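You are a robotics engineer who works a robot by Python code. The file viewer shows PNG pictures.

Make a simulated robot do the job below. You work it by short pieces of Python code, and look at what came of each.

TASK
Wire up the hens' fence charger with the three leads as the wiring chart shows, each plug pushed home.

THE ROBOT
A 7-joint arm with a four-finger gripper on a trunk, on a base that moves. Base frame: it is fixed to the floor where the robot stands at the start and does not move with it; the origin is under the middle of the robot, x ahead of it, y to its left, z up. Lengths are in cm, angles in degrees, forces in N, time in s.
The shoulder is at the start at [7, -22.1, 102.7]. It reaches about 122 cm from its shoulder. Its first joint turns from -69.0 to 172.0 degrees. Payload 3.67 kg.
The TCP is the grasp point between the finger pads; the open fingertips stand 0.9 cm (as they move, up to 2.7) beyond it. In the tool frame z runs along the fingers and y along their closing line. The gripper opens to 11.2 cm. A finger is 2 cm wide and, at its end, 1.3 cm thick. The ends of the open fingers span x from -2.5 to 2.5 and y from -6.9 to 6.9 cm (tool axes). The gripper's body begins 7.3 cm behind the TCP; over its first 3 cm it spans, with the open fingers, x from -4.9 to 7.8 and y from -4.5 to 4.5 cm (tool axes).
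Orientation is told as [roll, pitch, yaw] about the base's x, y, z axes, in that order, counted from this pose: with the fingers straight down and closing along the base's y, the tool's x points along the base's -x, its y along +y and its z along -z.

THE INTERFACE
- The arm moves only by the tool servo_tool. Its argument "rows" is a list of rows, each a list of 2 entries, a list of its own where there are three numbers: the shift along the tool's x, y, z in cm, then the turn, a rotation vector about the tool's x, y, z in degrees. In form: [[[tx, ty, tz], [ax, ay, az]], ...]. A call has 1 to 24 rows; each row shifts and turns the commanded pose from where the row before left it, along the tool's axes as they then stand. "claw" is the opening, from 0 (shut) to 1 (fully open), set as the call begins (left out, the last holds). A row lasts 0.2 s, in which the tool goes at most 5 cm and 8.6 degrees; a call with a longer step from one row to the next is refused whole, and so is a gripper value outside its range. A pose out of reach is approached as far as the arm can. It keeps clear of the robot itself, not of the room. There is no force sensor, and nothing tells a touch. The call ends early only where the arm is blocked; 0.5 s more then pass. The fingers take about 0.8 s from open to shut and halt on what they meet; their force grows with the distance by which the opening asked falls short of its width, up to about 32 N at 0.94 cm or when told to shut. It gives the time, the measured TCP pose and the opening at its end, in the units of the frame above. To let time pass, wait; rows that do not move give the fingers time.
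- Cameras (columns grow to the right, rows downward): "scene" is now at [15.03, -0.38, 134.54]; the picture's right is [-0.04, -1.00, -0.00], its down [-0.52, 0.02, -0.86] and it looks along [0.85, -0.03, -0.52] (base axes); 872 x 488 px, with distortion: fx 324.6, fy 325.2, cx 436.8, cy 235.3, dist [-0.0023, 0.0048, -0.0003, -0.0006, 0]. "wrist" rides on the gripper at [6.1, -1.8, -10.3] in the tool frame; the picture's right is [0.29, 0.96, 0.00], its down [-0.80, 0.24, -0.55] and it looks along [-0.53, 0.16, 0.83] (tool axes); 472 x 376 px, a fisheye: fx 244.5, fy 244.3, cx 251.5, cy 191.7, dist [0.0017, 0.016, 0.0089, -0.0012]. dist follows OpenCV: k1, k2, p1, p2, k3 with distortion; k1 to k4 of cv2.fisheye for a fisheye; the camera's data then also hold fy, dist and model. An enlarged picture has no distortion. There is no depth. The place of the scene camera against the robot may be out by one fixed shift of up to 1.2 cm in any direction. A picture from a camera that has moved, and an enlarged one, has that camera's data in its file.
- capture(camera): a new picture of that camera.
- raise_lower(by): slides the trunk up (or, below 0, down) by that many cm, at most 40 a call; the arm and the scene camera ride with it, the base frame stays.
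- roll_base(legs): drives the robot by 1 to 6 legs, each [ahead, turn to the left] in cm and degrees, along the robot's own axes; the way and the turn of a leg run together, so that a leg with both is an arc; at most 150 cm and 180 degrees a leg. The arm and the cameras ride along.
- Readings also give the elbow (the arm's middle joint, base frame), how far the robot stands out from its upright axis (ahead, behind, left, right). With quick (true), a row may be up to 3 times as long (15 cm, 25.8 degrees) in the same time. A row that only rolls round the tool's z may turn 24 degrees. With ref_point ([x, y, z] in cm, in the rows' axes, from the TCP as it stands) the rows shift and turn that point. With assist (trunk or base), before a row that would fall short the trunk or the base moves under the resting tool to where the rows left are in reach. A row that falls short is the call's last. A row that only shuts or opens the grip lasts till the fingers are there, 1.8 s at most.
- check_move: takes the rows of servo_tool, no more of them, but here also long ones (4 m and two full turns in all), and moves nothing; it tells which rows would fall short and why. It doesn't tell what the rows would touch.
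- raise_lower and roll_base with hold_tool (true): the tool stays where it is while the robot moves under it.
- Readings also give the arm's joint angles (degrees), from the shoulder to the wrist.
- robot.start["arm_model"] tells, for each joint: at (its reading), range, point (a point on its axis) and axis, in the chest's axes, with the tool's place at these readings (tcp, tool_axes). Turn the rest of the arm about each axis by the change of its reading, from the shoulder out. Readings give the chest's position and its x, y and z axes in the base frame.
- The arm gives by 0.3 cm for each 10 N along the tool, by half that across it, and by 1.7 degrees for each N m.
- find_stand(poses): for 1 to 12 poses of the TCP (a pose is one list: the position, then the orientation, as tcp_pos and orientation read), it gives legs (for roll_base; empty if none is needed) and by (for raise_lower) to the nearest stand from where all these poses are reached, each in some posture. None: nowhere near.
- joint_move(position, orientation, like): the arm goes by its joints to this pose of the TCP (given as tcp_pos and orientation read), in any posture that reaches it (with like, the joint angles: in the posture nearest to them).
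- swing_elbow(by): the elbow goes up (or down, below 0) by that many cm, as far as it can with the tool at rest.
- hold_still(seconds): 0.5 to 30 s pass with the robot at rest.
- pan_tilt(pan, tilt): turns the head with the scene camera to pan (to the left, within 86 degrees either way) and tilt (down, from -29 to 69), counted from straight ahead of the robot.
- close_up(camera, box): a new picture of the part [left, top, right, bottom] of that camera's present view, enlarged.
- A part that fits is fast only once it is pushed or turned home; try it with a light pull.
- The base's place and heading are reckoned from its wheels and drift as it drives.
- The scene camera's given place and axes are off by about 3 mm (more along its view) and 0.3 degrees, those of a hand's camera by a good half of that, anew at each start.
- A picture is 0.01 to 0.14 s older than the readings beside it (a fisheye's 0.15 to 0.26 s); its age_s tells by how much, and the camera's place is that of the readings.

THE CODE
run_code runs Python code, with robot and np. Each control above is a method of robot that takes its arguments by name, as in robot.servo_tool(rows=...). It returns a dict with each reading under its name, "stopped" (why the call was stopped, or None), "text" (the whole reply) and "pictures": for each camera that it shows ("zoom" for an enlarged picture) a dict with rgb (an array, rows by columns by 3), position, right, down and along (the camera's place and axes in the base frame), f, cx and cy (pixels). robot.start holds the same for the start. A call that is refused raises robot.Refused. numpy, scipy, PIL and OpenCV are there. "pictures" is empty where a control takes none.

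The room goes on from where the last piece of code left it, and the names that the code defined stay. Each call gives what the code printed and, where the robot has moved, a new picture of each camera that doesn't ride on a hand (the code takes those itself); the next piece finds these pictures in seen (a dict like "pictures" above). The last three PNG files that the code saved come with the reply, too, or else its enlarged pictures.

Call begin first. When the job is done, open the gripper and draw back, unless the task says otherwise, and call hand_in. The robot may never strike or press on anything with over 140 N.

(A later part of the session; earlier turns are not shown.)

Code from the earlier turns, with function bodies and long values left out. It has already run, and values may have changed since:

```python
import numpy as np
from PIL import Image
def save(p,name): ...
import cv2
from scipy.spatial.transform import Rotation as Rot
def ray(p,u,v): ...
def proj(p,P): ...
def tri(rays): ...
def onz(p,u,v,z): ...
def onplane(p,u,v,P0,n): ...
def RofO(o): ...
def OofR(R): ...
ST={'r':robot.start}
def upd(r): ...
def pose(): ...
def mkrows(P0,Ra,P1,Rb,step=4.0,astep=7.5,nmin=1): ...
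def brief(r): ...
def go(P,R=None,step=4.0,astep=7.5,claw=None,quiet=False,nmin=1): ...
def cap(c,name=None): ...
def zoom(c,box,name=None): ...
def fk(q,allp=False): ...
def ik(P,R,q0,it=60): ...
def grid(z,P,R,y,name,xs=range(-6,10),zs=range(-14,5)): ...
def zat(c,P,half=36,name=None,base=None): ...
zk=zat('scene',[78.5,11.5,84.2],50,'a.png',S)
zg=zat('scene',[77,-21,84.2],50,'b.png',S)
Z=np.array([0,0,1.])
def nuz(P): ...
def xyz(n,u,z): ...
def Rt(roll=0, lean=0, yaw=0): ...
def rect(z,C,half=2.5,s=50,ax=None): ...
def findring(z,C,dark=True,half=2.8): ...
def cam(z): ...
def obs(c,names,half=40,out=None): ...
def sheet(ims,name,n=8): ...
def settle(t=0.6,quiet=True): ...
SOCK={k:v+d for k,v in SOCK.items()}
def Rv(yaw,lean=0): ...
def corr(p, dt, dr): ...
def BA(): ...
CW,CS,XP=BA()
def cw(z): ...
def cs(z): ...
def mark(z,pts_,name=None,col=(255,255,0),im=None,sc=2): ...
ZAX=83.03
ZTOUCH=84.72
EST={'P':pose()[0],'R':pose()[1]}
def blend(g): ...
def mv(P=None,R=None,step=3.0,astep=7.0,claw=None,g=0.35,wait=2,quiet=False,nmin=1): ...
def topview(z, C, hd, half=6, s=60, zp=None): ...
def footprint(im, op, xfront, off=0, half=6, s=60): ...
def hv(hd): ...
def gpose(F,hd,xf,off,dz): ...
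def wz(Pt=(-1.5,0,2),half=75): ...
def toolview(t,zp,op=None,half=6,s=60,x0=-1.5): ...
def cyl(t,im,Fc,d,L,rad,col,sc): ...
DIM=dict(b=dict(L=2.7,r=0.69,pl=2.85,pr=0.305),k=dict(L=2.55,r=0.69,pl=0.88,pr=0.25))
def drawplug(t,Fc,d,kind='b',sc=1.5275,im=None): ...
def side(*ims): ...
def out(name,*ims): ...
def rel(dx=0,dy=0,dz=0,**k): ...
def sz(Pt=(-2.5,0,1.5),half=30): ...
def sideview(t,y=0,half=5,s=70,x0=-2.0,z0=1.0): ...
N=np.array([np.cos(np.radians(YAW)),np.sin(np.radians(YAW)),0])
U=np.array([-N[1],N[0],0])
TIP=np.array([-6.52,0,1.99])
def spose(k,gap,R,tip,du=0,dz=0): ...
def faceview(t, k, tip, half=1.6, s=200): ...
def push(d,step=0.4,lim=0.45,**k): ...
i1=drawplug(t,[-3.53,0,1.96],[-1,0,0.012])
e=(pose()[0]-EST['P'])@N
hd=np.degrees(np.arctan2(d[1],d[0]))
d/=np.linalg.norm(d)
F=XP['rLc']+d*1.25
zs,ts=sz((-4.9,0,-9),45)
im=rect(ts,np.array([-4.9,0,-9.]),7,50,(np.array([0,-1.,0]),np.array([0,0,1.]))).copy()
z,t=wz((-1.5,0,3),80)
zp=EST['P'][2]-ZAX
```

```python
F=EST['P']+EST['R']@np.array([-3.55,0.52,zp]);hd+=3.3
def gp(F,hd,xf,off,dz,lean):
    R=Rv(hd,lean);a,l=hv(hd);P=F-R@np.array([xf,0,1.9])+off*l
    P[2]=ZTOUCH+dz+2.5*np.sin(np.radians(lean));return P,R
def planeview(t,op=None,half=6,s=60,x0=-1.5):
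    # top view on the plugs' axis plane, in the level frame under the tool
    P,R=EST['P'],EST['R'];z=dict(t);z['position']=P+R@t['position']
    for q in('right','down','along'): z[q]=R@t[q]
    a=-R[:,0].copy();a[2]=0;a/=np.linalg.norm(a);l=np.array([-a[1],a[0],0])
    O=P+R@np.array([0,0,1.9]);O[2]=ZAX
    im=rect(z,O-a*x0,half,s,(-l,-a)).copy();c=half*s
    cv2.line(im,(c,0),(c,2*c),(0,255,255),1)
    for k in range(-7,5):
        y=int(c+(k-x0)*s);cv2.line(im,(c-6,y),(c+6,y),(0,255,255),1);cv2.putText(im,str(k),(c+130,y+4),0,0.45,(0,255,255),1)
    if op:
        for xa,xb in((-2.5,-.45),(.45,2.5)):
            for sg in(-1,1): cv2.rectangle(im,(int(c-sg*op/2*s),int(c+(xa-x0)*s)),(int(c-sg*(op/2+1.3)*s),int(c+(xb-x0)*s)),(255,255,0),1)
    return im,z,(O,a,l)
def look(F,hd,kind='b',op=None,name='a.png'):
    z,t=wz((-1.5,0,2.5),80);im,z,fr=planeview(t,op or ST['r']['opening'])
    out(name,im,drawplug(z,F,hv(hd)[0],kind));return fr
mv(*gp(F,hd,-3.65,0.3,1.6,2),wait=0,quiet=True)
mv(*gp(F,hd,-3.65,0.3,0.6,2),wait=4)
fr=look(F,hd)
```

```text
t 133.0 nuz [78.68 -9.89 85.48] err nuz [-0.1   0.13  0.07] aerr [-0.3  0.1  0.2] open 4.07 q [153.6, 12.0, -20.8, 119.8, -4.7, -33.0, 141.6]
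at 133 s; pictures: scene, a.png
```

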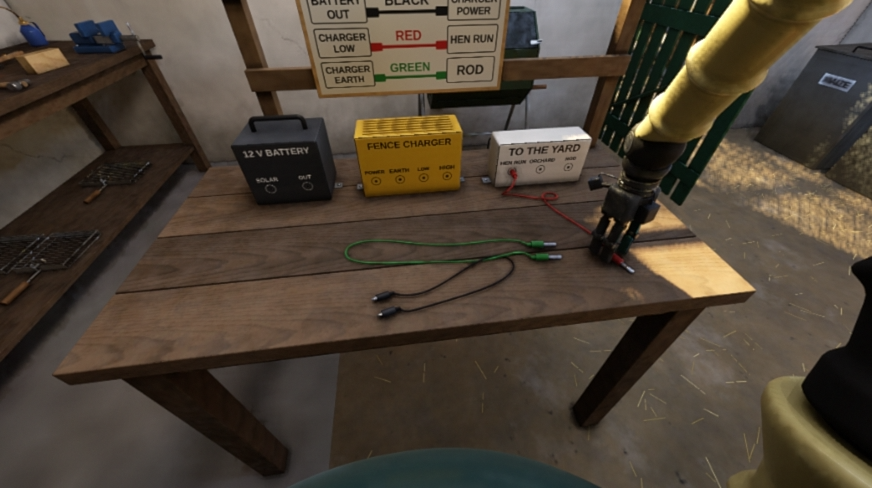

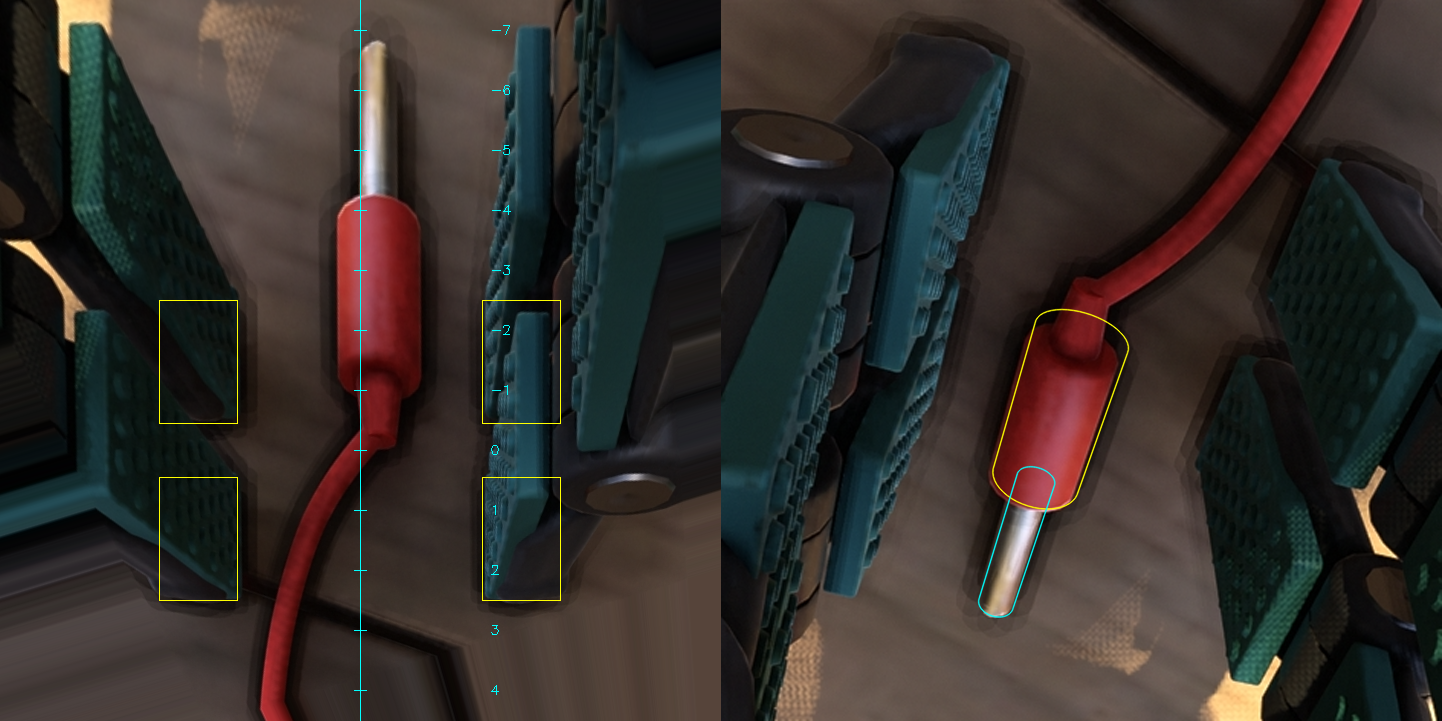

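```python
mv(*gp(F,hd,-3.5,0.3,0.08,2),wait=3)
mv(*gp(F,hd,-3.5,0.15,0.08,2),claw=0.24,wait=3,g=0.1)
mv(*gp(F,hd,-3.5,0.0,0.08,2),claw=0.16,wait=3,g=0.1)
mv(claw=0.0,wait=6,g=0)
mv(EST['P']+Z*3,step=1.0,wait=2)
mv([76,-31,92],Rv(-148),wait=4)
def inhand(Fx,zz,pitch=0,kind='b'):
    d=[-np.cos(np.radians(pitch)),0,np.sin(np.radians(pitch))]
    z,t=wz((-2.5,0,1.9),70);zs,ts=sz()
    print('scene cam in tool',ts['position'])
    out('a.png',drawplug(t,[Fx,0,zz],d,kind),sideview(ts));return t,ts
DIM['b']['L']=2.55
t,ts=inhand(-3.8,1.9,2)
```

```text
t 134.0 nuz [ 78.63 -10.06  84.8 ] err nuz [-0.01  0.   -0.09] aerr [ 0.2  0.3 -0.2] open 4.06 q [153.5, 13.0, -20.6, 119.9, -5.8, -32.6, 142.6]
t 134.8 nuz [78.68 -9.94 84.87] err nuz [ 0.09 -0.02 -0.02] aerr [ 0.2  0.3 -0.2] open 2.7 q [153.6, 12.9, -20.5, 119.9, -5.7, -32.7, 142.6]
t 135.7 nuz [78.51 -9.75 84.82] err nuz [-0.03  0.03 -0.07] aerr [ 0.2  0.3 -0.2] open 1.76 q [153.6, 12.8, -20.4, 120.1, -5.6, -32.6, 142.7]
t 137.5 nuz [78.51 -9.79 84.89] err nuz [-0.03 -0.01  0.01] aerr [ 0.3  0.3 -0.2] open 1.39 q [153.7, 12.8, -20.4, 120.2, -5.6, -32.6, 142.6]
t 138.7 nuz [78.48 -9.82 87.86] err nuz [-0.06 -0.04 -0.02] aerr [ 0.3  0.3 -0.2] open 1.39 q [156.3, 11.7, -21.0, 119.7, -4.9, -35.9, 142.0]
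t 140.6 nuz [81.86 -5.42 92.17] err nuz [-0.03  0.1   0.17] aerr [-0.3 -0.4 -0.1] open 1.39 q [160.2, 15.0, -12.7, 117.7, -15.1, -40.0, 124.9]
scene cam in tool [ -0.874 -61.379 -41.368]
at 141 s; pictures: scene, a.png
```

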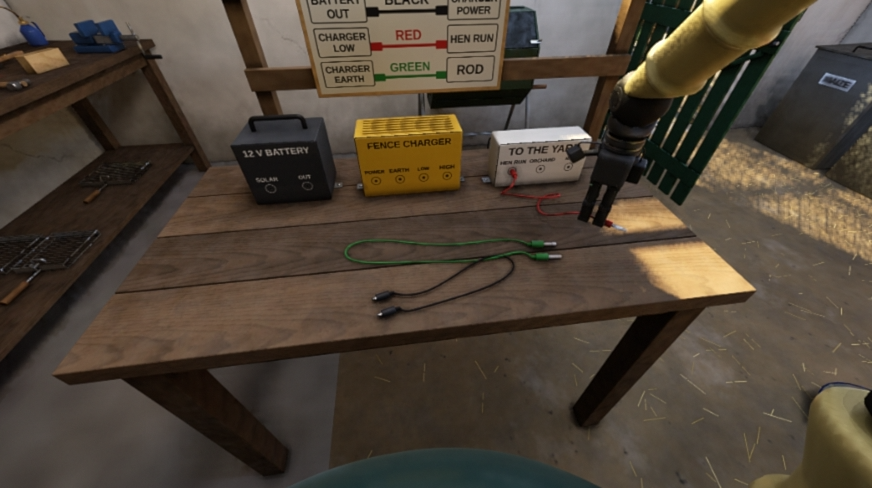

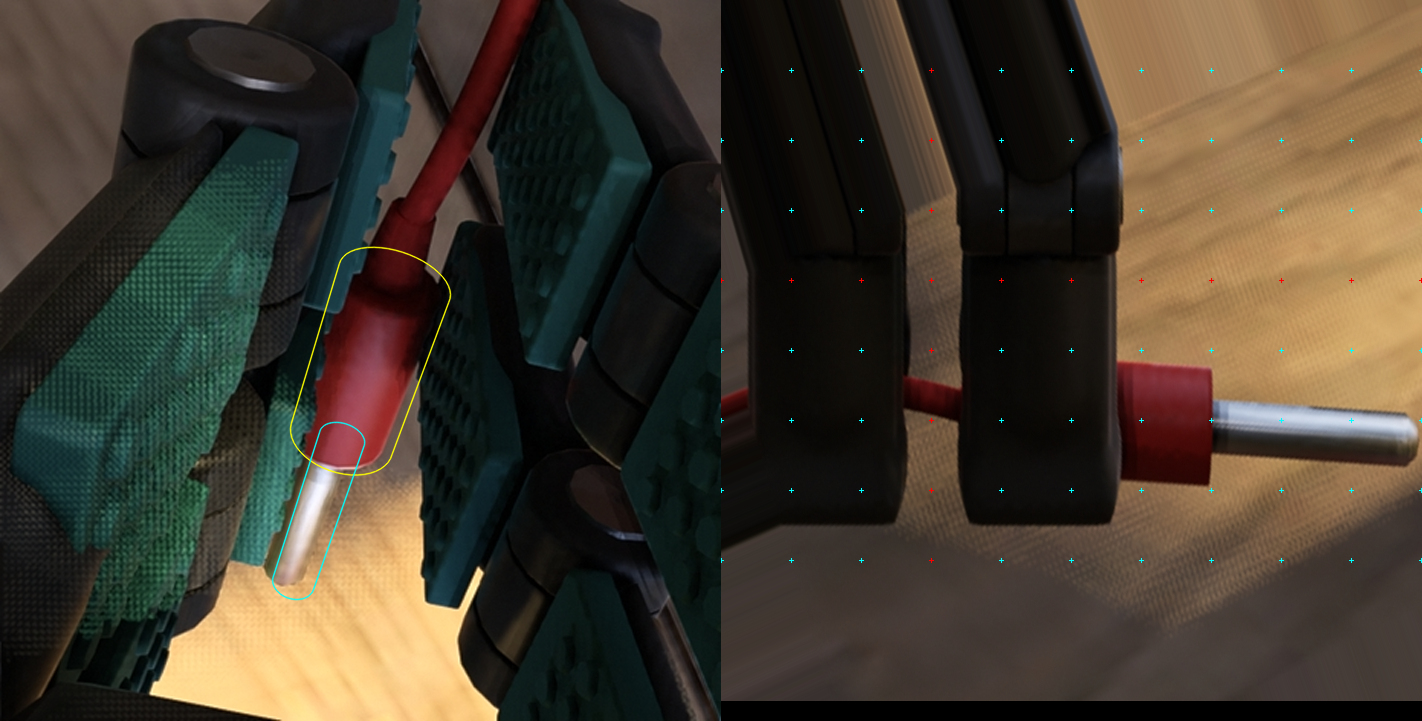

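```python
def fitaxis(t,ts,w1,w2,s1,s2,dx=0.0,dz=0.0,sc=1.5275):
    # w1,w2: points on the pin's centre line in the wrist picture; s1 (body front), s2 (tip): (x,z) in the side view
    o,d1=ray(t,*((np.array(w1)+.5)/sc-.5));o,d2=ray(t,*((np.array(w2)+.5)/sc-.5));n=np.cross(d1,d2)
    X=[]
    for s in(s1,s2):
        q=np.array([s[0]+dx,0,s[1]+dz]);d=q-ts['position'];X.append(q+d*((o-q)@n)/(d@n))
    d=X[1]-X[0];print('front',X[0],'tip',X[1],'pitch',np.degrees(np.arcsin(d[2]/np.linalg.norm(d))),'yaw',np.degrees(np.arctan2(d[1],-d[0])),'len',np.linalg.norm(d))
    return X[0],X[1],d/np.linalg.norm(d)
FR,TIP,DD=fitaxis(t,ts,(319,472),(289,572),(-4.0,2.10),(-6.97,2.26),0.03)
out('a.png',drawplug(t,FR,DD,sc=2.2))
```

```text
front [-3.963 -0.14   2.001] tip [-6.933 -0.069  2.211] pitch 4.047188210600184 yaw 1.3725191512623025 len 2.978541071071524
at 141 s; pictures: a.png
```

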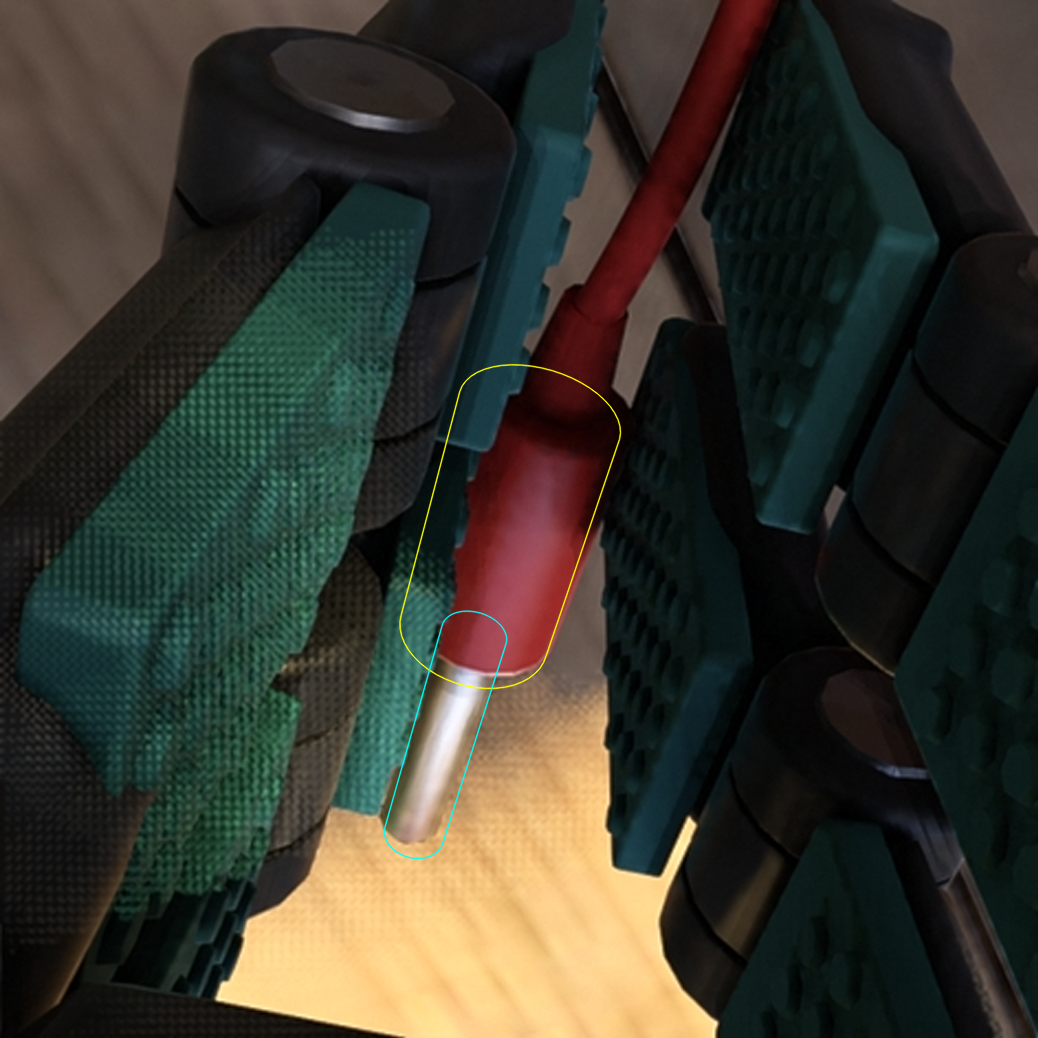

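```python
FR,TIP,DD=fitaxis(t,ts,(463,680),(413,818),(-4.0,2.10),(-6.97,2.26),0.03,sc=2.2)
def Ralign(DD,roll=0):
    # tool orientation that lays the plug's axis along N, rolled about it
    Rb=Rt(); v=Rb@DD; ax=np.cross(v,N); Ra=Rot.from_rotvec(ax/np.linalg.norm(ax)*np.arcsin(np.linalg.norm(ax))).as_matrix()@Rb
    return Rot.from_rotvec(N*np.radians(roll)).as_matrix()@Ra
RI=Ralign(DD);print(OofR(RI))
mv(xyz(86,5,94),Rv(-85),wait=0)
mv(xyz(90,20,93),RI,wait=0)
mv(spose('LOW',4,RI,TIP),RI)
mv(spose('LOW',1.0,RI,TIP),RI,step=1.5,wait=4)
def check(k,kind='b',name='a.png'):
    z,t=wz(TIP+np.array([0.3,0,0]),45)
    im,_,_=faceview(t,k,TIP)
    out(name,drawplug(t,FR,DD,kind),im);return t
t=check('LOW')
```

```text
front [-3.966 -0.079  2.044] tip [-6.926 -0.142  2.159] pitch 2.2217167014573675 yaw -1.2235437998201444 len 2.9628227272497787
[ -0.024  -2.222 -17.106]
t 143.2 nuz [86.05  5.07 94.05] err nuz [0.05 0.07 0.05] aerr [-0.1 -0.3  0. ] open 1.39 q [157.4, 22.6, 6.7, 114.7, -32.2, -48.0, 87.6]
t 146.1 nuz [90.03 20.04 92.94] err nuz [ 0.03  0.04 -0.06] aerr [ 0.1  0.1 -0.1] open 1.39 q [145.1, 24.2, 29.6, 110.5, -46.3, -53.6, 44.1]
t 147.5 nuz [96.07 27.29 89.02] err nuz [-0.02 -0.02  0.04] aerr [-0.1  0.1 -0.3] open 1.39 q [136.3, 16.2, 33.0, 100.5, -44.2, -52.5, 45.0]
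t 149.1 nuz [99.13 27.25 88.79] err nuz [ 0.04 -0.06 -0.19] aerr [ 0.  -0.2 -0.1] open 1.39 q [134.2, 15.8, 33.5, 96.0, -44.0, -54.1, 42.9]
gap 0.98 reckoned tip-socket (u,z) [-0.02 -0.06]
at 149 s; pictures: scene, a.png
```

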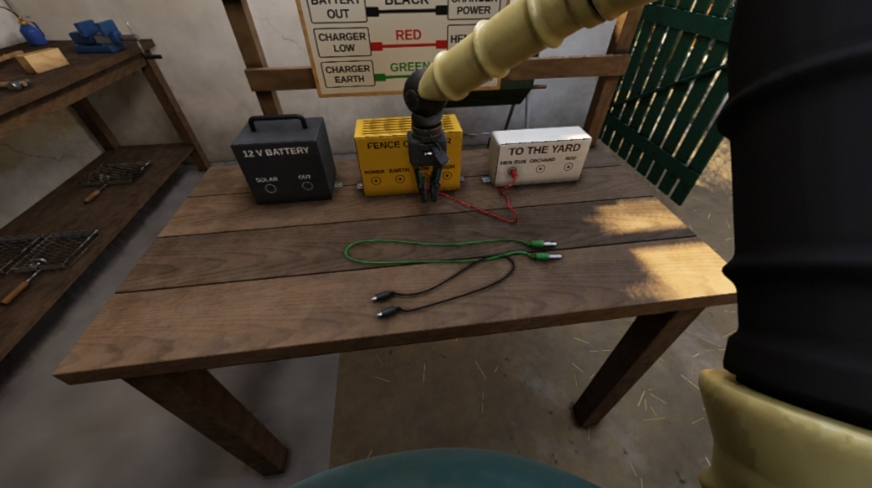

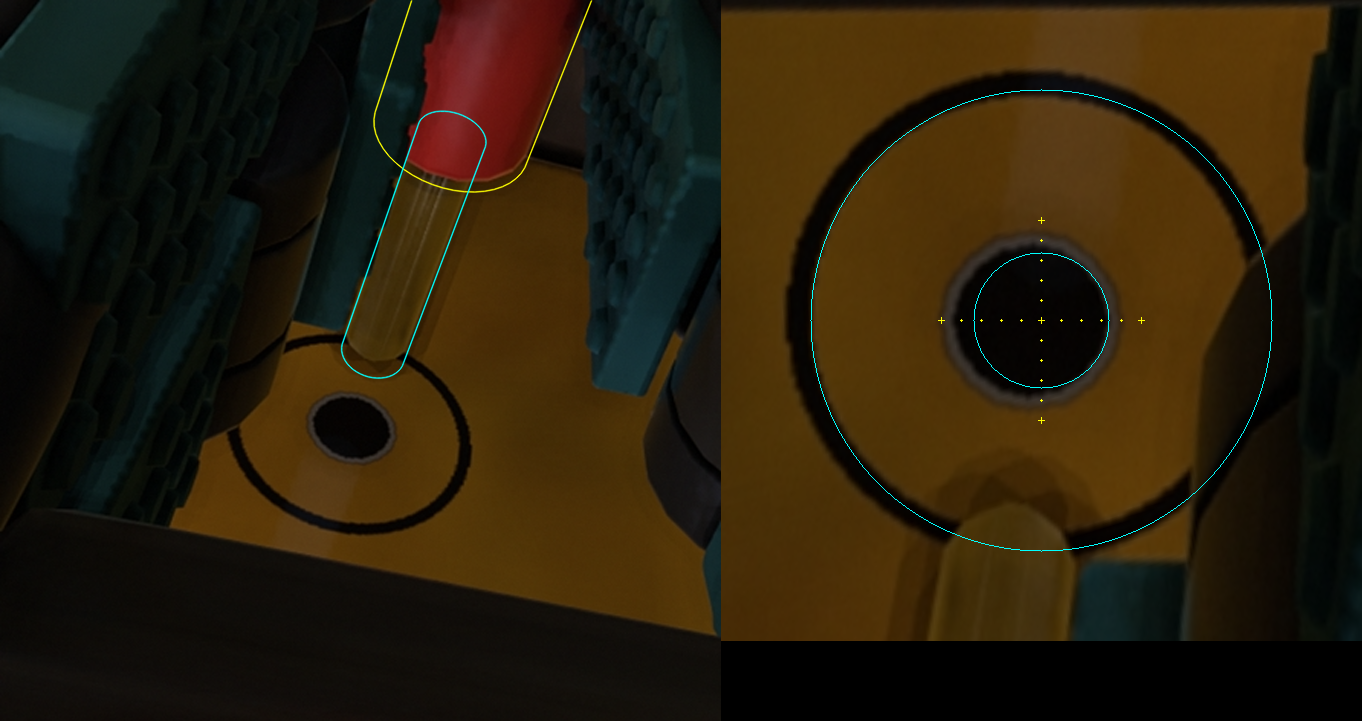

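```python
mv(EST['P']+U*0.03+N*0.7,g=0)
push(1.6,0.4,lim=0.3)
t=check('LOW',name='b.png')
push(1.0,0.25,lim=0.45)
t=check('LOW')
```

```text
t 149.8 nuz [99.76 27.38 89.01] err nuz [-0.05  0.07  0.1 ] aerr [ 0.  -0.1 -0.1] open 1.39 q [133.7, 15.5, 33.6, 95.0, -43.8, -54.5, 42.4]
t 150.6 nuz [99.97 27.29 89.1 ] err nuz [-0.24 -0.02  0.19] aerr [ 0.  -0.3  0.1] open 1.39 q [133.5, 15.4, 33.7, 94.3, -43.7, -54.7, 42.0]
t 151.2 nuz [100.59  27.36  89.01] err nuz [-0.02  0.05  0.1 ] aerr [-0.1 -0.2  0.2] open 1.39 q [133.2, 15.2, 33.7, 93.6, -43.6, -54.9, 41.7]
t 151.9 nuz [100.92  27.4   88.98] err nuz [-0.08  0.08  0.07] aerr [-0.1 -0.2  0.2] open 1.39 q [132.9, 15.1, 33.7, 93.0, -43.4, -55.2, 41.3]
t 152.6 nuz [101.29  27.37  89.11] err nuz [-0.11  0.06  0.2 ] aerr [-0.1 -0.1  0.2] open 1.39 q [132.6, 15.0, 33.8, 92.4, -43.3, -55.5, 40.9]
gap -1.32 reckoned tip-socket (u,z) [ 0.01 -0.06]
t 153.3 nuz [101.34  27.37  89.16] err nuz [-0.31  0.05  0.25] aerr [-0.1 -0.1  0.3] open 1.39 q [132.5, 15.1, 33.8, 92.1, -43.3, -55.6, 40.6]
t 154.0 nuz [101.64  27.32  89.08] err nuz [-0.26  0.01  0.17] aerr [-0.1  0.1  0.3] open 1.39 q [132.2, 15.0, 33.9, 91.6, -43.0, -56.0, 40.3]
t 154.7 nuz [101.71  27.32  89.1 ] err nuz [-0.45  0.01  0.19] aerr [-0.2  0.1  0.2] open 1.39 q [132.0, 14.8, 33.9, 91.1, -42.8, -56.3, 40.2]
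t 155.4 nuz [102.02  27.31  89.09] err nuz [-0.39 -0.01  0.18] aerr [-0.1  0.4  0.2] open 1.39 q [131.8, 14.8, 33.9, 90.7, -42.6, -56.6, 40.0]
gap -2.32 reckoned tip-socket (u,z) [ 0.01 -0.06]
at 155 s; pictures: scene, b.png, a.png
```

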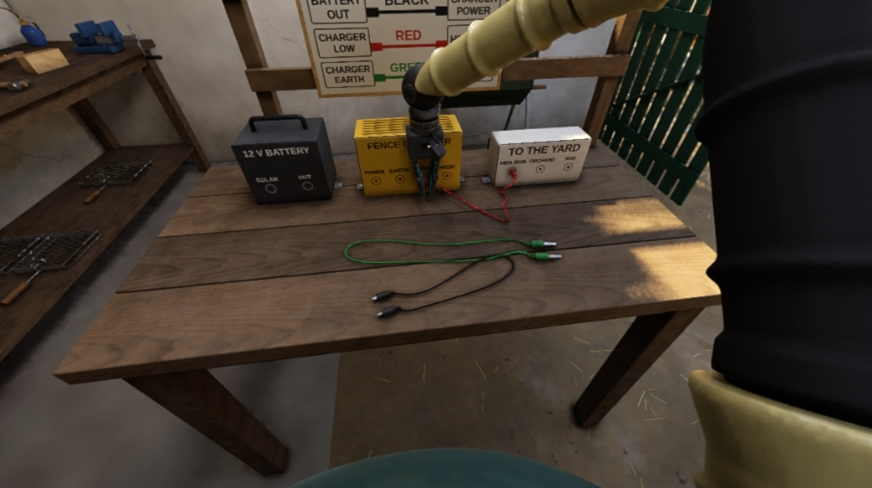

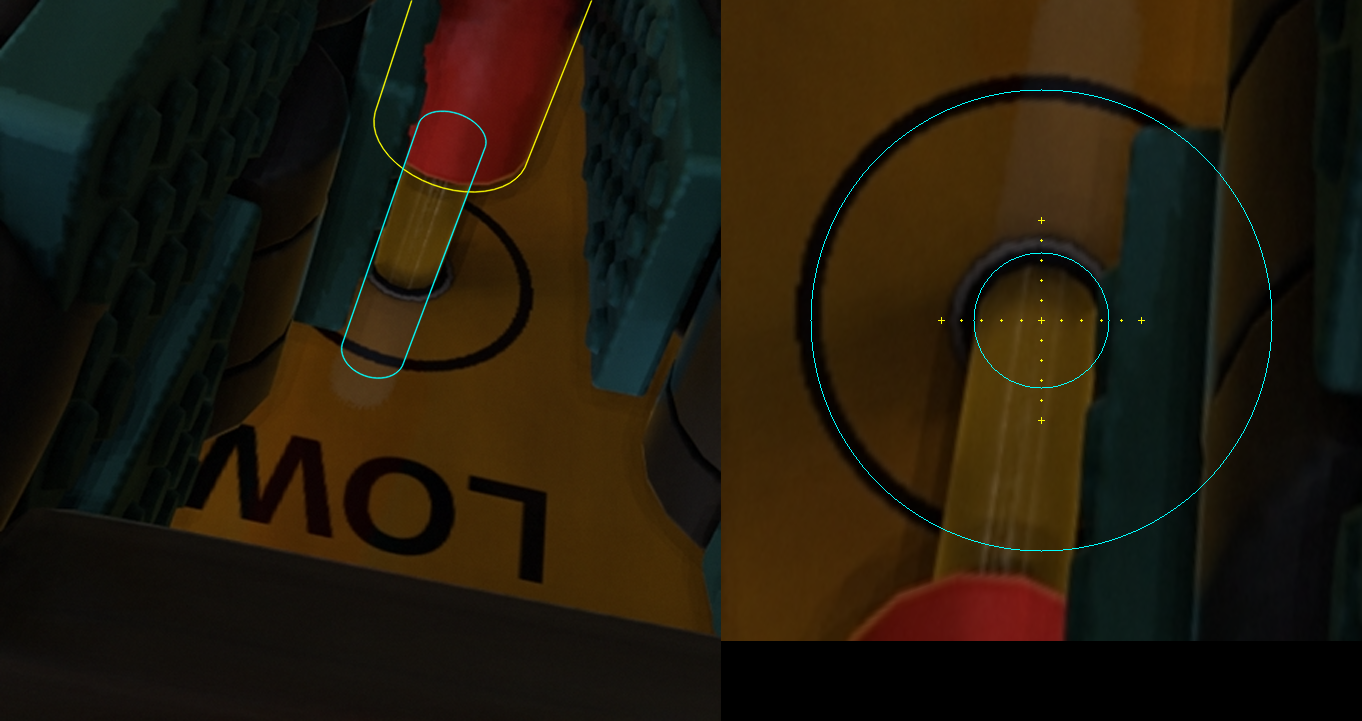

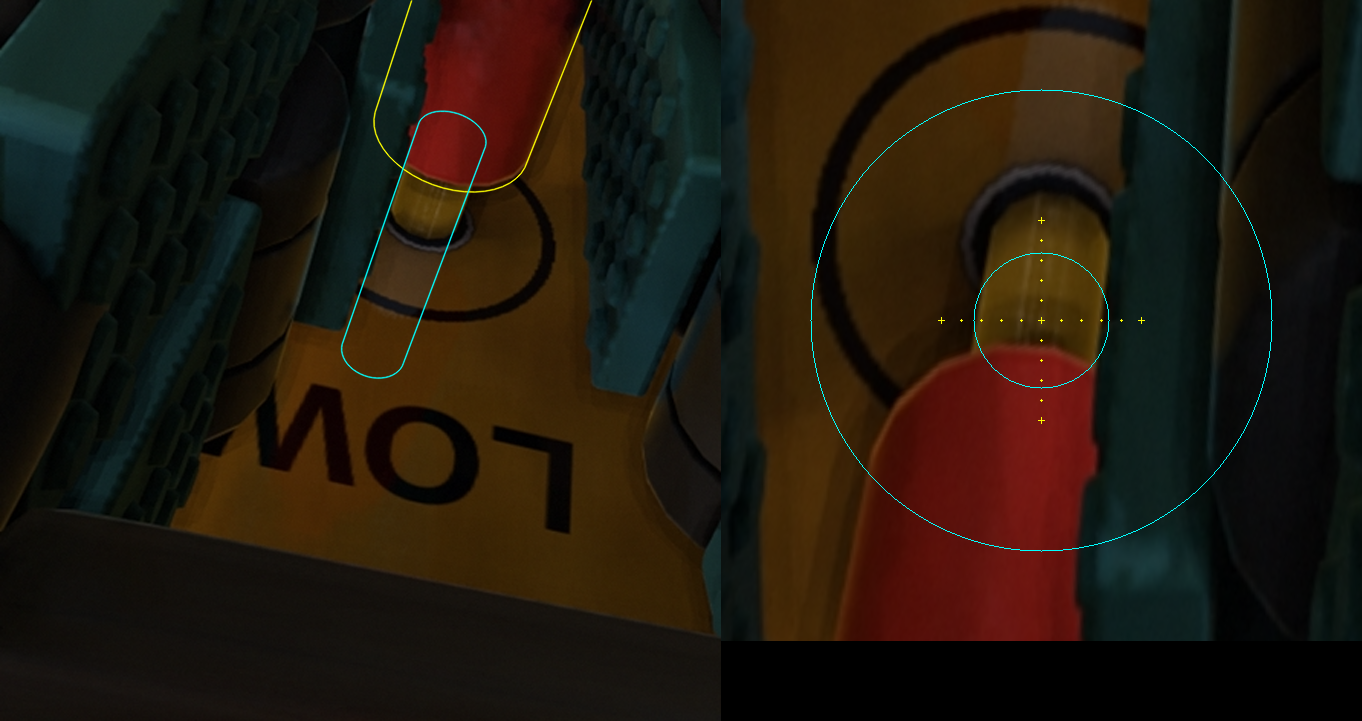

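```python
mv(EST['P']-N*0.35,g=0,wait=3)
mv(claw=0.21,wait=4,g=0.4)
Fw=EST['P']+EST['R']@FR;print('front',nuz(Fw-SOCK['LOW']))
gap=(SOCK['LOW']-Fw)@N
Fw=SOCK['LOW']-N*gap
RL=Rt(0,12);FR=np.array([-3.7,-0.06,1.75]);DD=RL.T@N;TIP=FR+DD*2.97
mv(Fw-RL@FR,RL,astep=3,wait=4)
z,t=wz((-3,0,1.8),60)
out('a.png',drawplug(t,FR,DD))
```

```text
t 156.3 nuz [102.01  27.3   89.05] err nuz [-0.04 -0.02  0.14] aerr [-0.2  0.1  0.2] open 1.39 q [131.8, 15.3, 34.4, 91.1, -43.7, -56.5, 40.6]
t 157.7 nuz [102.09  27.24  88.83] err nuz [ 0.04 -0.08 -0.08] aerr [-0.2  0.1  0.2] open 2.36 q [131.7, 15.3, 34.4, 91.0, -43.7, -56.4, 40.5]
front [-0.983 -0.019 -0.098]
t 159.4 nuz [102.07  27.38  88.2 ] err nuz [-0.06  0.01  0.17] aerr [0.1 0.  0.1] open 2.36 q [135.4, 13.3, 30.1, 97.4, -49.8, -43.7, 48.6]
at 159 s; pictures: scene, a.png
```

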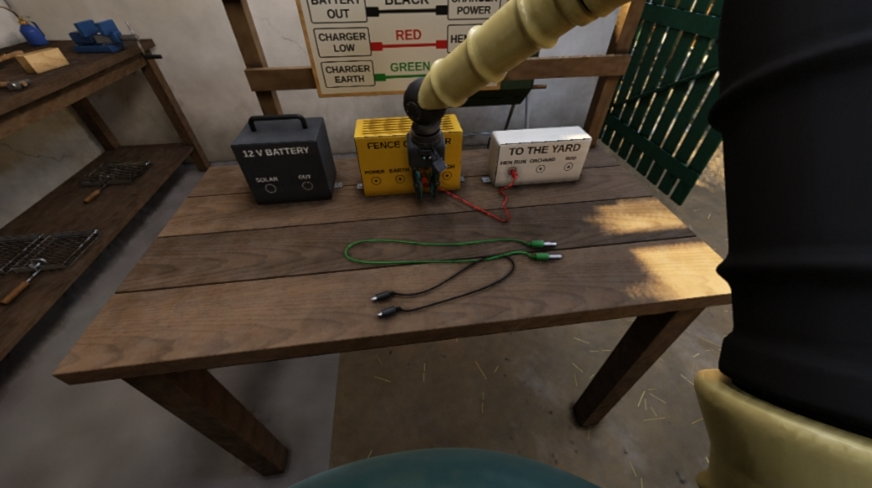

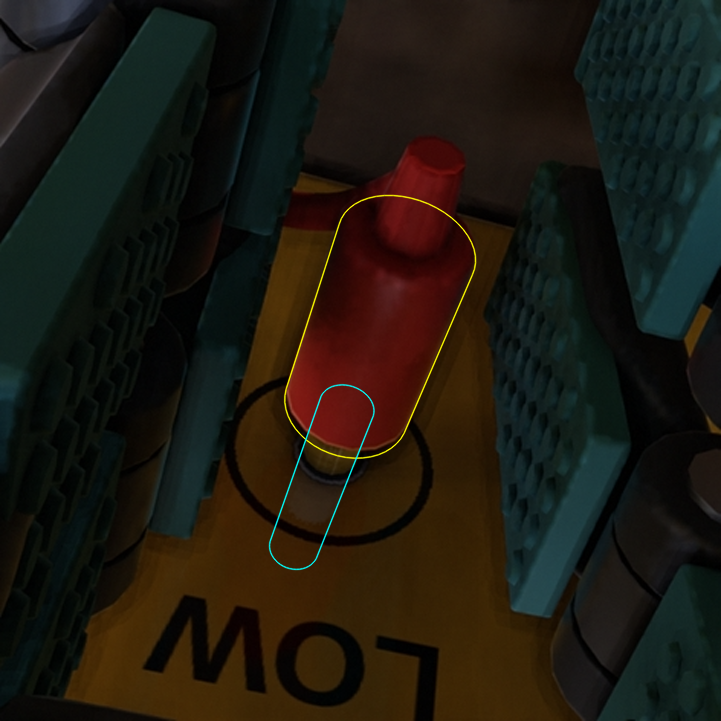

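```python
mv(claw=0.0,wait=6,g=0)
push(1.0,0.34,lim=0.6)
push(0.8,0.2,lim=0.58)
z,t=wz((-3.5,0,1.8),45)
out('a.png',drawplug(t,FR,DD),faceview(t,'LOW',TIP)[0])
```

```text
t 161.4 nuz [102.09  27.35  88.17] err nuz [-0.02 -0.02  0.08] aerr [0.1 0.  0. ] open 1.38 q [135.4, 13.3, 30.1, 97.4, -49.8, -43.8, 48.5]
t 162.3 nuz [102.09  27.37  88.2 ] err nuz [-0.35 -0.01  0.11] aerr [0.1 0.3 0.1] open 1.38 q [135.2, 13.3, 30.2, 97.1, -49.5, -44.1, 48.2]
t 162.9 nuz [102.49  27.35  88.12] err nuz [-0.29 -0.03  0.03] aerr [-0.   0.2  0. ] open 1.38 q [134.9, 13.2, 30.2, 96.5, -49.4, -44.2, 47.9]
t 163.6 nuz [102.82  27.36  88.18] err nuz [-0.29 -0.02  0.09] aerr [0.1 0.3 0. ] open 1.38 q [134.6, 13.2, 30.3, 95.8, -49.1, -44.7, 47.5]
t 164.3 nuz [103.04  27.51  88.06] err nuz [-0.27  0.13 -0.03] aerr [0.2 0.1 0.2] open 1.38 q [134.5, 13.2, 30.3, 95.7, -49.2, -44.5, 47.3]
t 165.2 nuz [103.03  27.47  88.14] err nuz [-0.48  0.1   0.05] aerr [ 0.1  0.3 -0.1] open 1.38 q [134.4, 13.1, 30.4, 95.4, -49.0, -44.8, 47.2]
t 165.9 nuz [103.04  27.48  88.15] err nuz [-0.67  0.1   0.06] aerr [ 0.1  0.4 -0.1] open 1.38 q [134.3, 13.1, 30.4, 95.2, -48.9, -45.0, 47.1]
lag -0.6732133170430593
gap -3.56 reckoned tip-socket (u,z) [0.   0.06]
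at 166 s; pictures: scene, a.png
```

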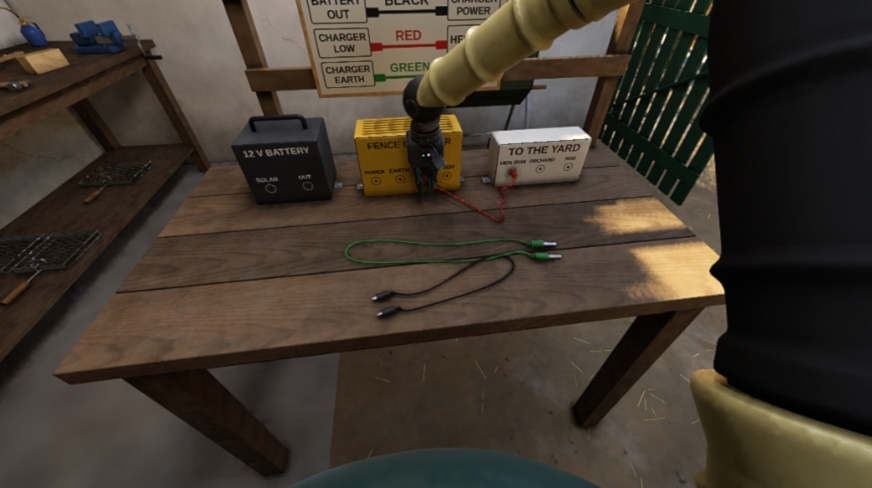

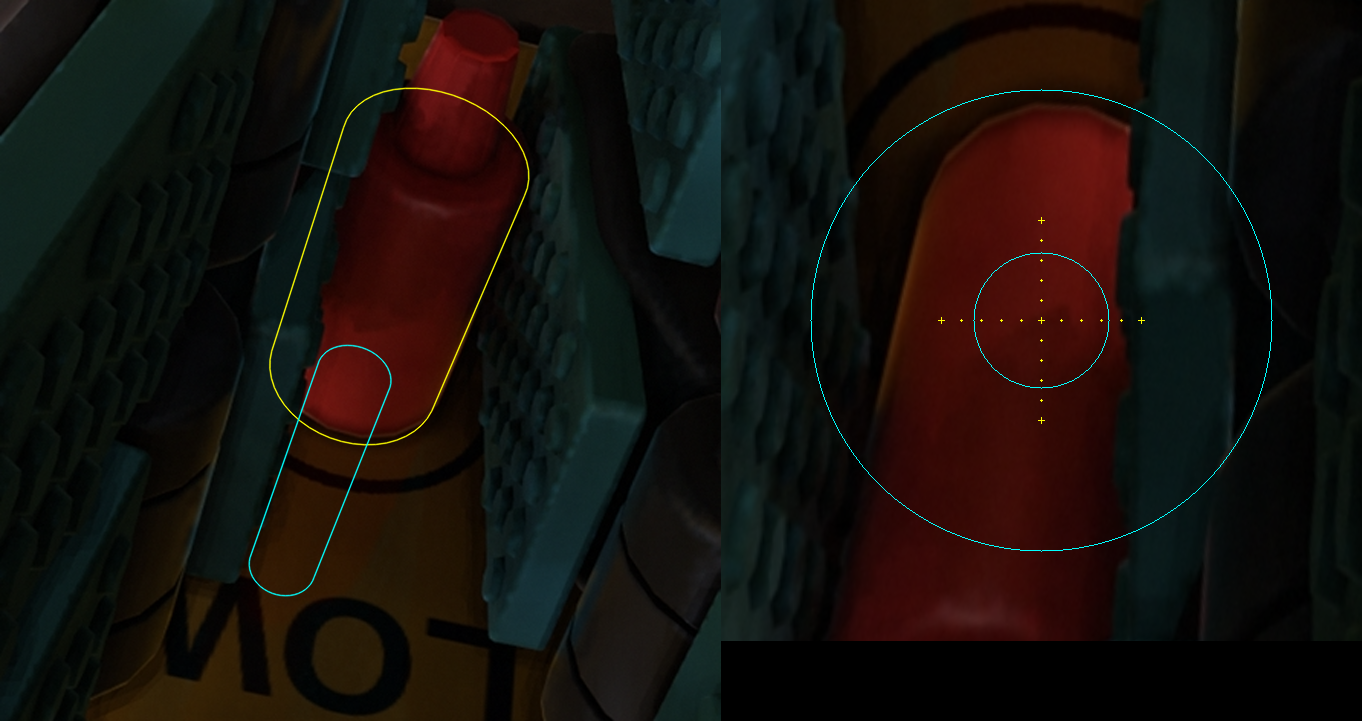

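```python
def release(op=0.25,up=5):
    e=(pose()[0]-EST['P'])@N
    mv(EST['P']+N*(e+0.05),g=0,wait=3)
    mv(claw=op,wait=4,g=0.3)
    rel(dz=-up,step=1.25,wait=3)
release()
z,t=wz((-4.5,0,6),45)
save(z,'a.png')
mv(xyz(92,27,100),Rt(0,10),wait=0)
mv(xyz(80,20,104),Rt(0,0,50),wait=2)
zs=zoom('scene',[400,140,560,240],'b.png')
```

```text
t 166.8 nuz [103.03  27.47  88.12] err nuz [-0.06  0.1   0.03] aerr [0.2 0.1 0.1] open 1.38 q [134.6, 13.1, 30.2, 95.7, -49.0, -44.4, 47.4]
t 168.2 nuz [103.16  27.29  88.2 ] err nuz [ 0.08 -0.09  0.11] aerr [0.2 0.1 0.1] open 2.84 q [134.6, 13.1, 30.2, 95.6, -49.0, -44.4, 47.2]
t 169.7 nuz [102.04  27.27  92.92] err nuz [-0.03 -0.07 -0.1 ] aerr [0.1 0.1 0. ] open 2.84 q [138.0, 14.6, 31.9, 96.3, -47.8, -48.2, 46.6]
t 171.2 nuz [ 91.94  27.04 100.01] err nuz [-0.06  0.04  0.01] aerr [ 0.  -0.5  0.1] open 2.84 q [149.4, 18.0, 33.1, 108.0, -45.2, -51.5, 49.6]
t 173.3 nuz [ 79.88  20.08 104.14] err nuz [-0.12  0.08  0.14] aerr [ 0.  -0.1 -0.1] open 2.84 q [152.2, 36.1, 42.4, 118.3, -48.1, -70.5, 4.3]
at 173 s; pictures: scene, a.png, b.png
```

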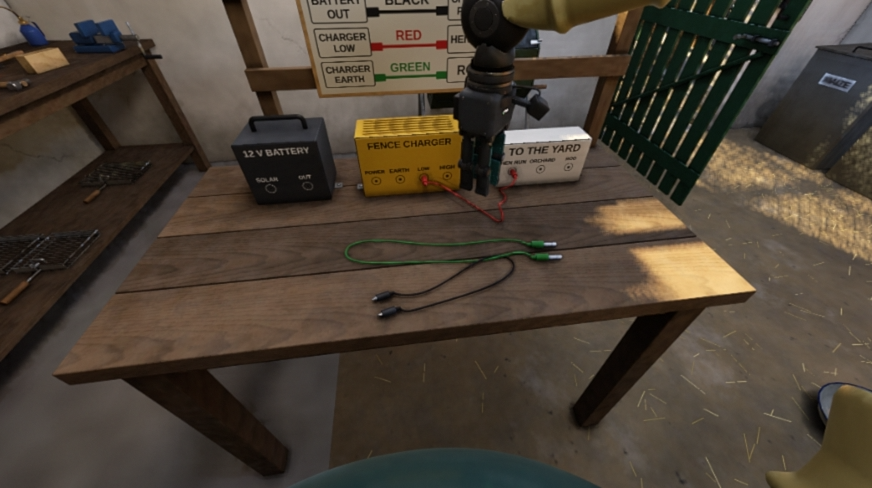

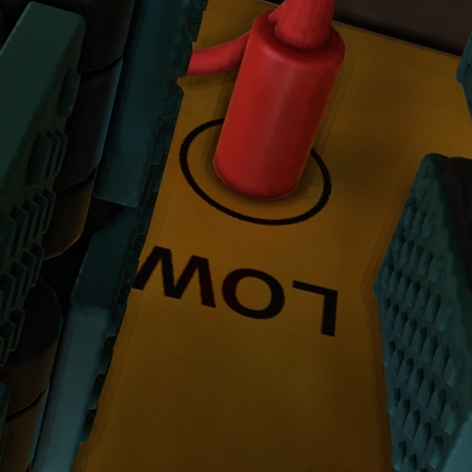

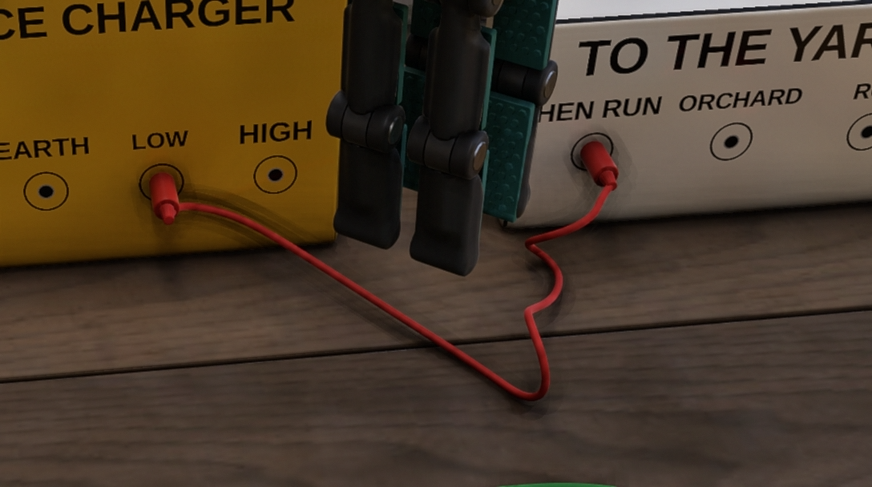

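```python
PL={}
for nm,z,pp in [('kfar',zk,[(180,215),(221,204),(337,172),(380,159)]),('knear',zk,[(225,354),(268,343),(389,305),(433,290)]),('gfar',zg,[(513,166),(403,167),(294,168),(256,169)]),('gnear',zg,[(560,275),(445,277),(331,279),(293,280)])]:
    X=np.array([onz(cs(z),*p_,ZAX) for p_ in pp]); d=X[0]-X[-1]
    PL[nm]=(X[1],np.degrees(np.arctan2(d[1],d[0])));print(nm,PL[nm],nuz(X[1]),np.linalg.norm(np.diff(X,axis=0),axis=1))
F,hd=PL['gfar']
mv(xyz(82,8,96),Rv(-50),wait=0,quiet=True)
mv(*gp(F,hd,-3.5,0.5,7,2),claw=0.6)
z,t=wz((-1.5,0,9),80);i1=planeview(t,3.0)[0];Image.fromarray(i1).save('b.png')
mv(*gp(F,hd,-3.5,0.5,2.0,2),claw=0.27,wait=4)
fr=look(F,hd)
```

```text
kfar (array([81.57 , 15.109, 83.03 ]), np.float64(84.0009875538388)) [72.679 39.996 83.03 ] [0.896 2.574 0.976]
knear (array([77.729, 15.333, 83.03 ]), np.float64(84.92204179328887)) [68.964 39.    83.03 ] [0.898 2.601 0.97 ]
gfar (array([ 79.441, -23.14 ,  83.03 ]), np.float64(-114.94584763089479)) [82.687  3.018 83.03 ] [2.823 2.795 0.98 ]
gnear (array([ 75.883, -21.5  ,  83.03 ]), np.float64(-114.42028247928465)) [78.795  3.455 83.03 ] [2.842 2.814 0.94 ]
t 178.7 nuz [83.77  6.6  91.88] err nuz [0.17 0.1  0.07] aerr [-0.  -0.1  0.2] open 6.73 q [157.7, 15.4, 3.2, 118.8, -26.6, -42.2, 114.4]
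t 180.0 nuz [83.64  6.55 86.88] err nuz [0.05 0.05 0.07] aerr [ 0.1 -0.2 -0.1] open 3.04 q [153.2, 14.4, 2.2, 119.8, -27.4, -36.3, 115.5]
at 180 s; pictures: scene, b.png, a.png
```

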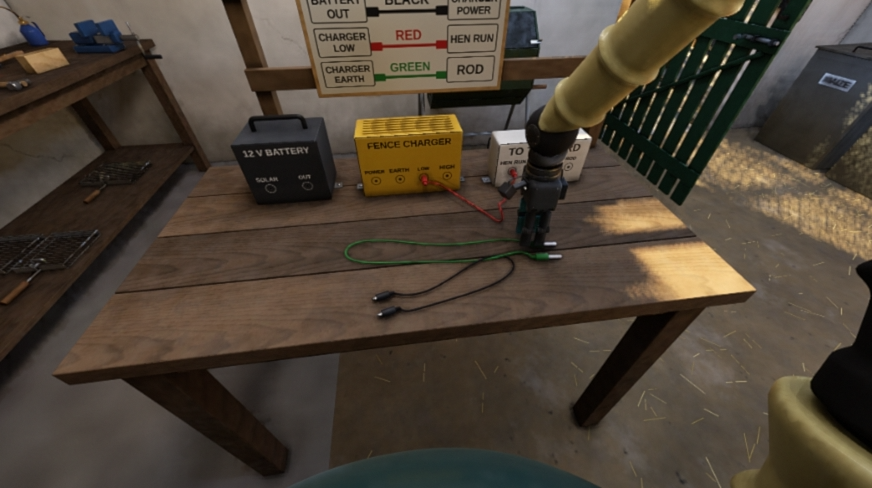

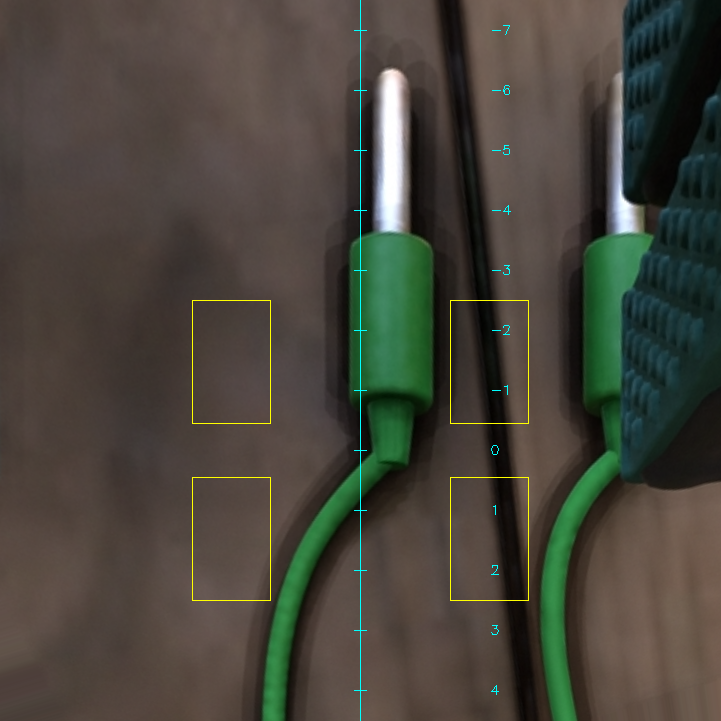

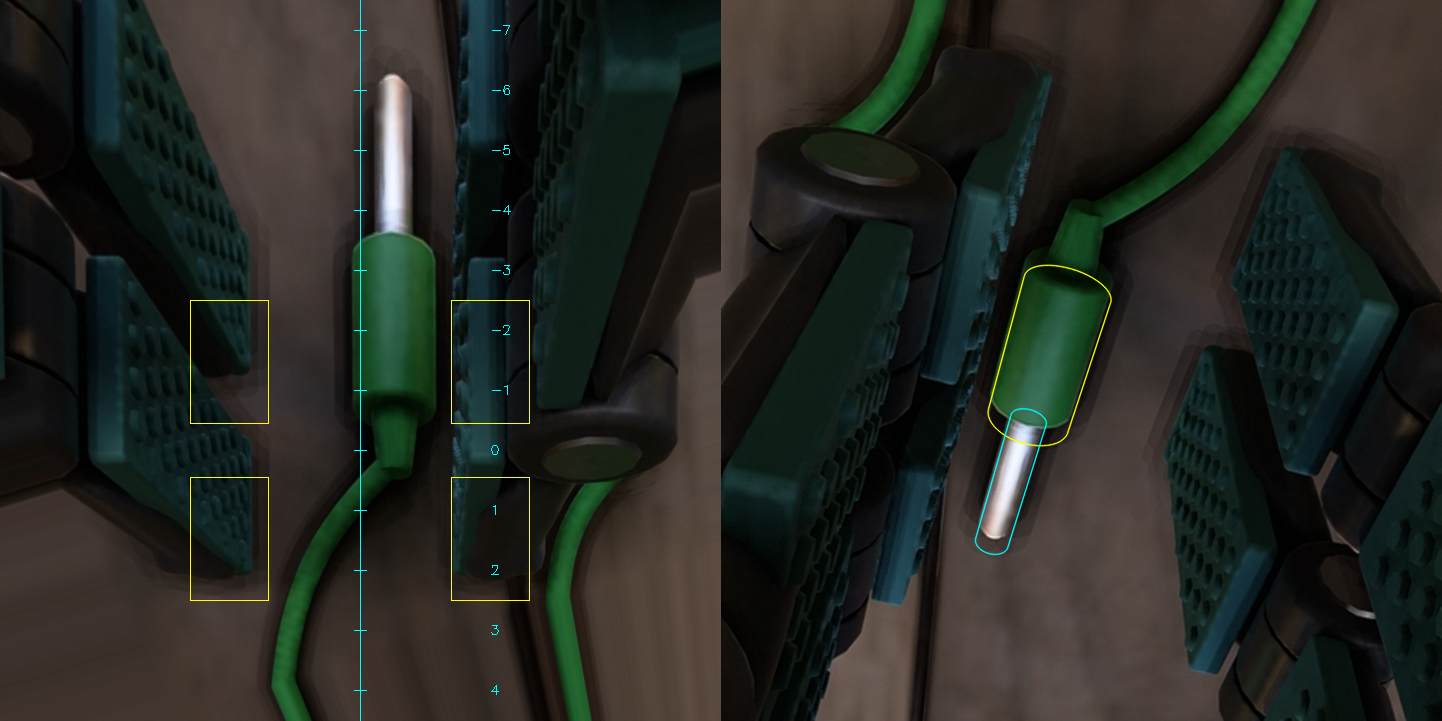

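```python
a,l=hv(hd);F=F-0.38*a-0.04*l
def grip(F,hd,xf,off,lean,op0):
    mv(*gp(F,hd,xf,off,1.0,lean),wait=2,claw=op0,quiet=True)
    mv(*gp(F,hd,xf,off,0.08,lean),wait=3)
    mv(*gp(F,hd,xf,off*0.45,0.08,lean),claw=0.2,wait=3,g=0.1)
    mv(*gp(F,hd,xf,0.0,0.08,lean),claw=0.155,wait=3,g=0.1)
    mv(claw=0.0,wait=6,g=0)
    mv(EST['P']+Z*3,step=1.0,wait=2)
grip(F,hd,-3.55,0.5,2,0.27)
mv(xyz(86,14,91),Rv(-130),wait=4)
def sideview(t,y=0,half=5,s=70,x0=-3.0,z0=1.0):
    sg=np.sign(t['right'][0])
    im=rect(t,np.array([x0,y,z0],float),half,s,(np.array([sg,0,0.]),np.array([0,0,1.]))).copy();c=half*s
    for k in range(-8,3):
        cv2.putText(im,str(k),(int(c+sg*(k-x0)*s)-10,680),0,0.45,(0,255,255),1)
        for j in range(-3,5): cv2.drawMarker(im,(int(c+sg*(k-x0)*s),int(c+(j-z0)*s)),(255,0,0) if k==0 or j==0 else (0,255,255),cv2.MARKER_CROSS,5,1)
    return im
t,ts=inhand(-3.9,1.95,2)
```

```text
t 181.7 nuz [83.58  6.94 85.02] err nuz [-0.02  0.    0.13] aerr [-0.2  0.2 -0.2] open 3.04 q [151.4, 13.9, 2.4, 120.0, -28.1, -34.7, 116.6]
t 182.6 nuz [83.34  6.92 84.89] err nuz [ 0.01 -0.04  0.  ] aerr [-0.  -0.1 -0.3] open 2.25 q [151.6, 14.0, 2.3, 120.5, -28.1, -34.1, 116.7]
t 183.5 nuz [83.1   6.91 85.1 ] err nuz [-0.   -0.08  0.21] aerr [-0. -0.  0.] open 1.78 q [151.8, 13.9, 2.2, 120.8, -28.2, -34.0, 116.5]
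t 185.4 nuz [83.05  6.9  85.08] err nuz [-0.05 -0.08  0.17] aerr [-0.3 -0.1  0.1] open 1.42 q [151.8, 13.8, 2.2, 120.9, -28.3, -33.9, 116.5]
t 186.7 nuz [83.04  6.94 87.88] err nuz [-0.07 -0.04 -0.03] aerr [ 0.1 -0.   0.1] open 1.42 q [154.5, 14.6, 2.7, 120.5, -27.8, -37.2, 116.1]
t 188.3 nuz [85.89 14.02 90.89] err nuz [-0.11  0.02 -0.11] aerr [-0.2  0.3  0.3] open 1.42 q [154.2, 8.7, 7.1, 116.1, -17.2, -40.5, 128.0]
scene cam in tool [ -1.109 -55.683 -41.971]
at 188 s; pictures: scene, a.png
```

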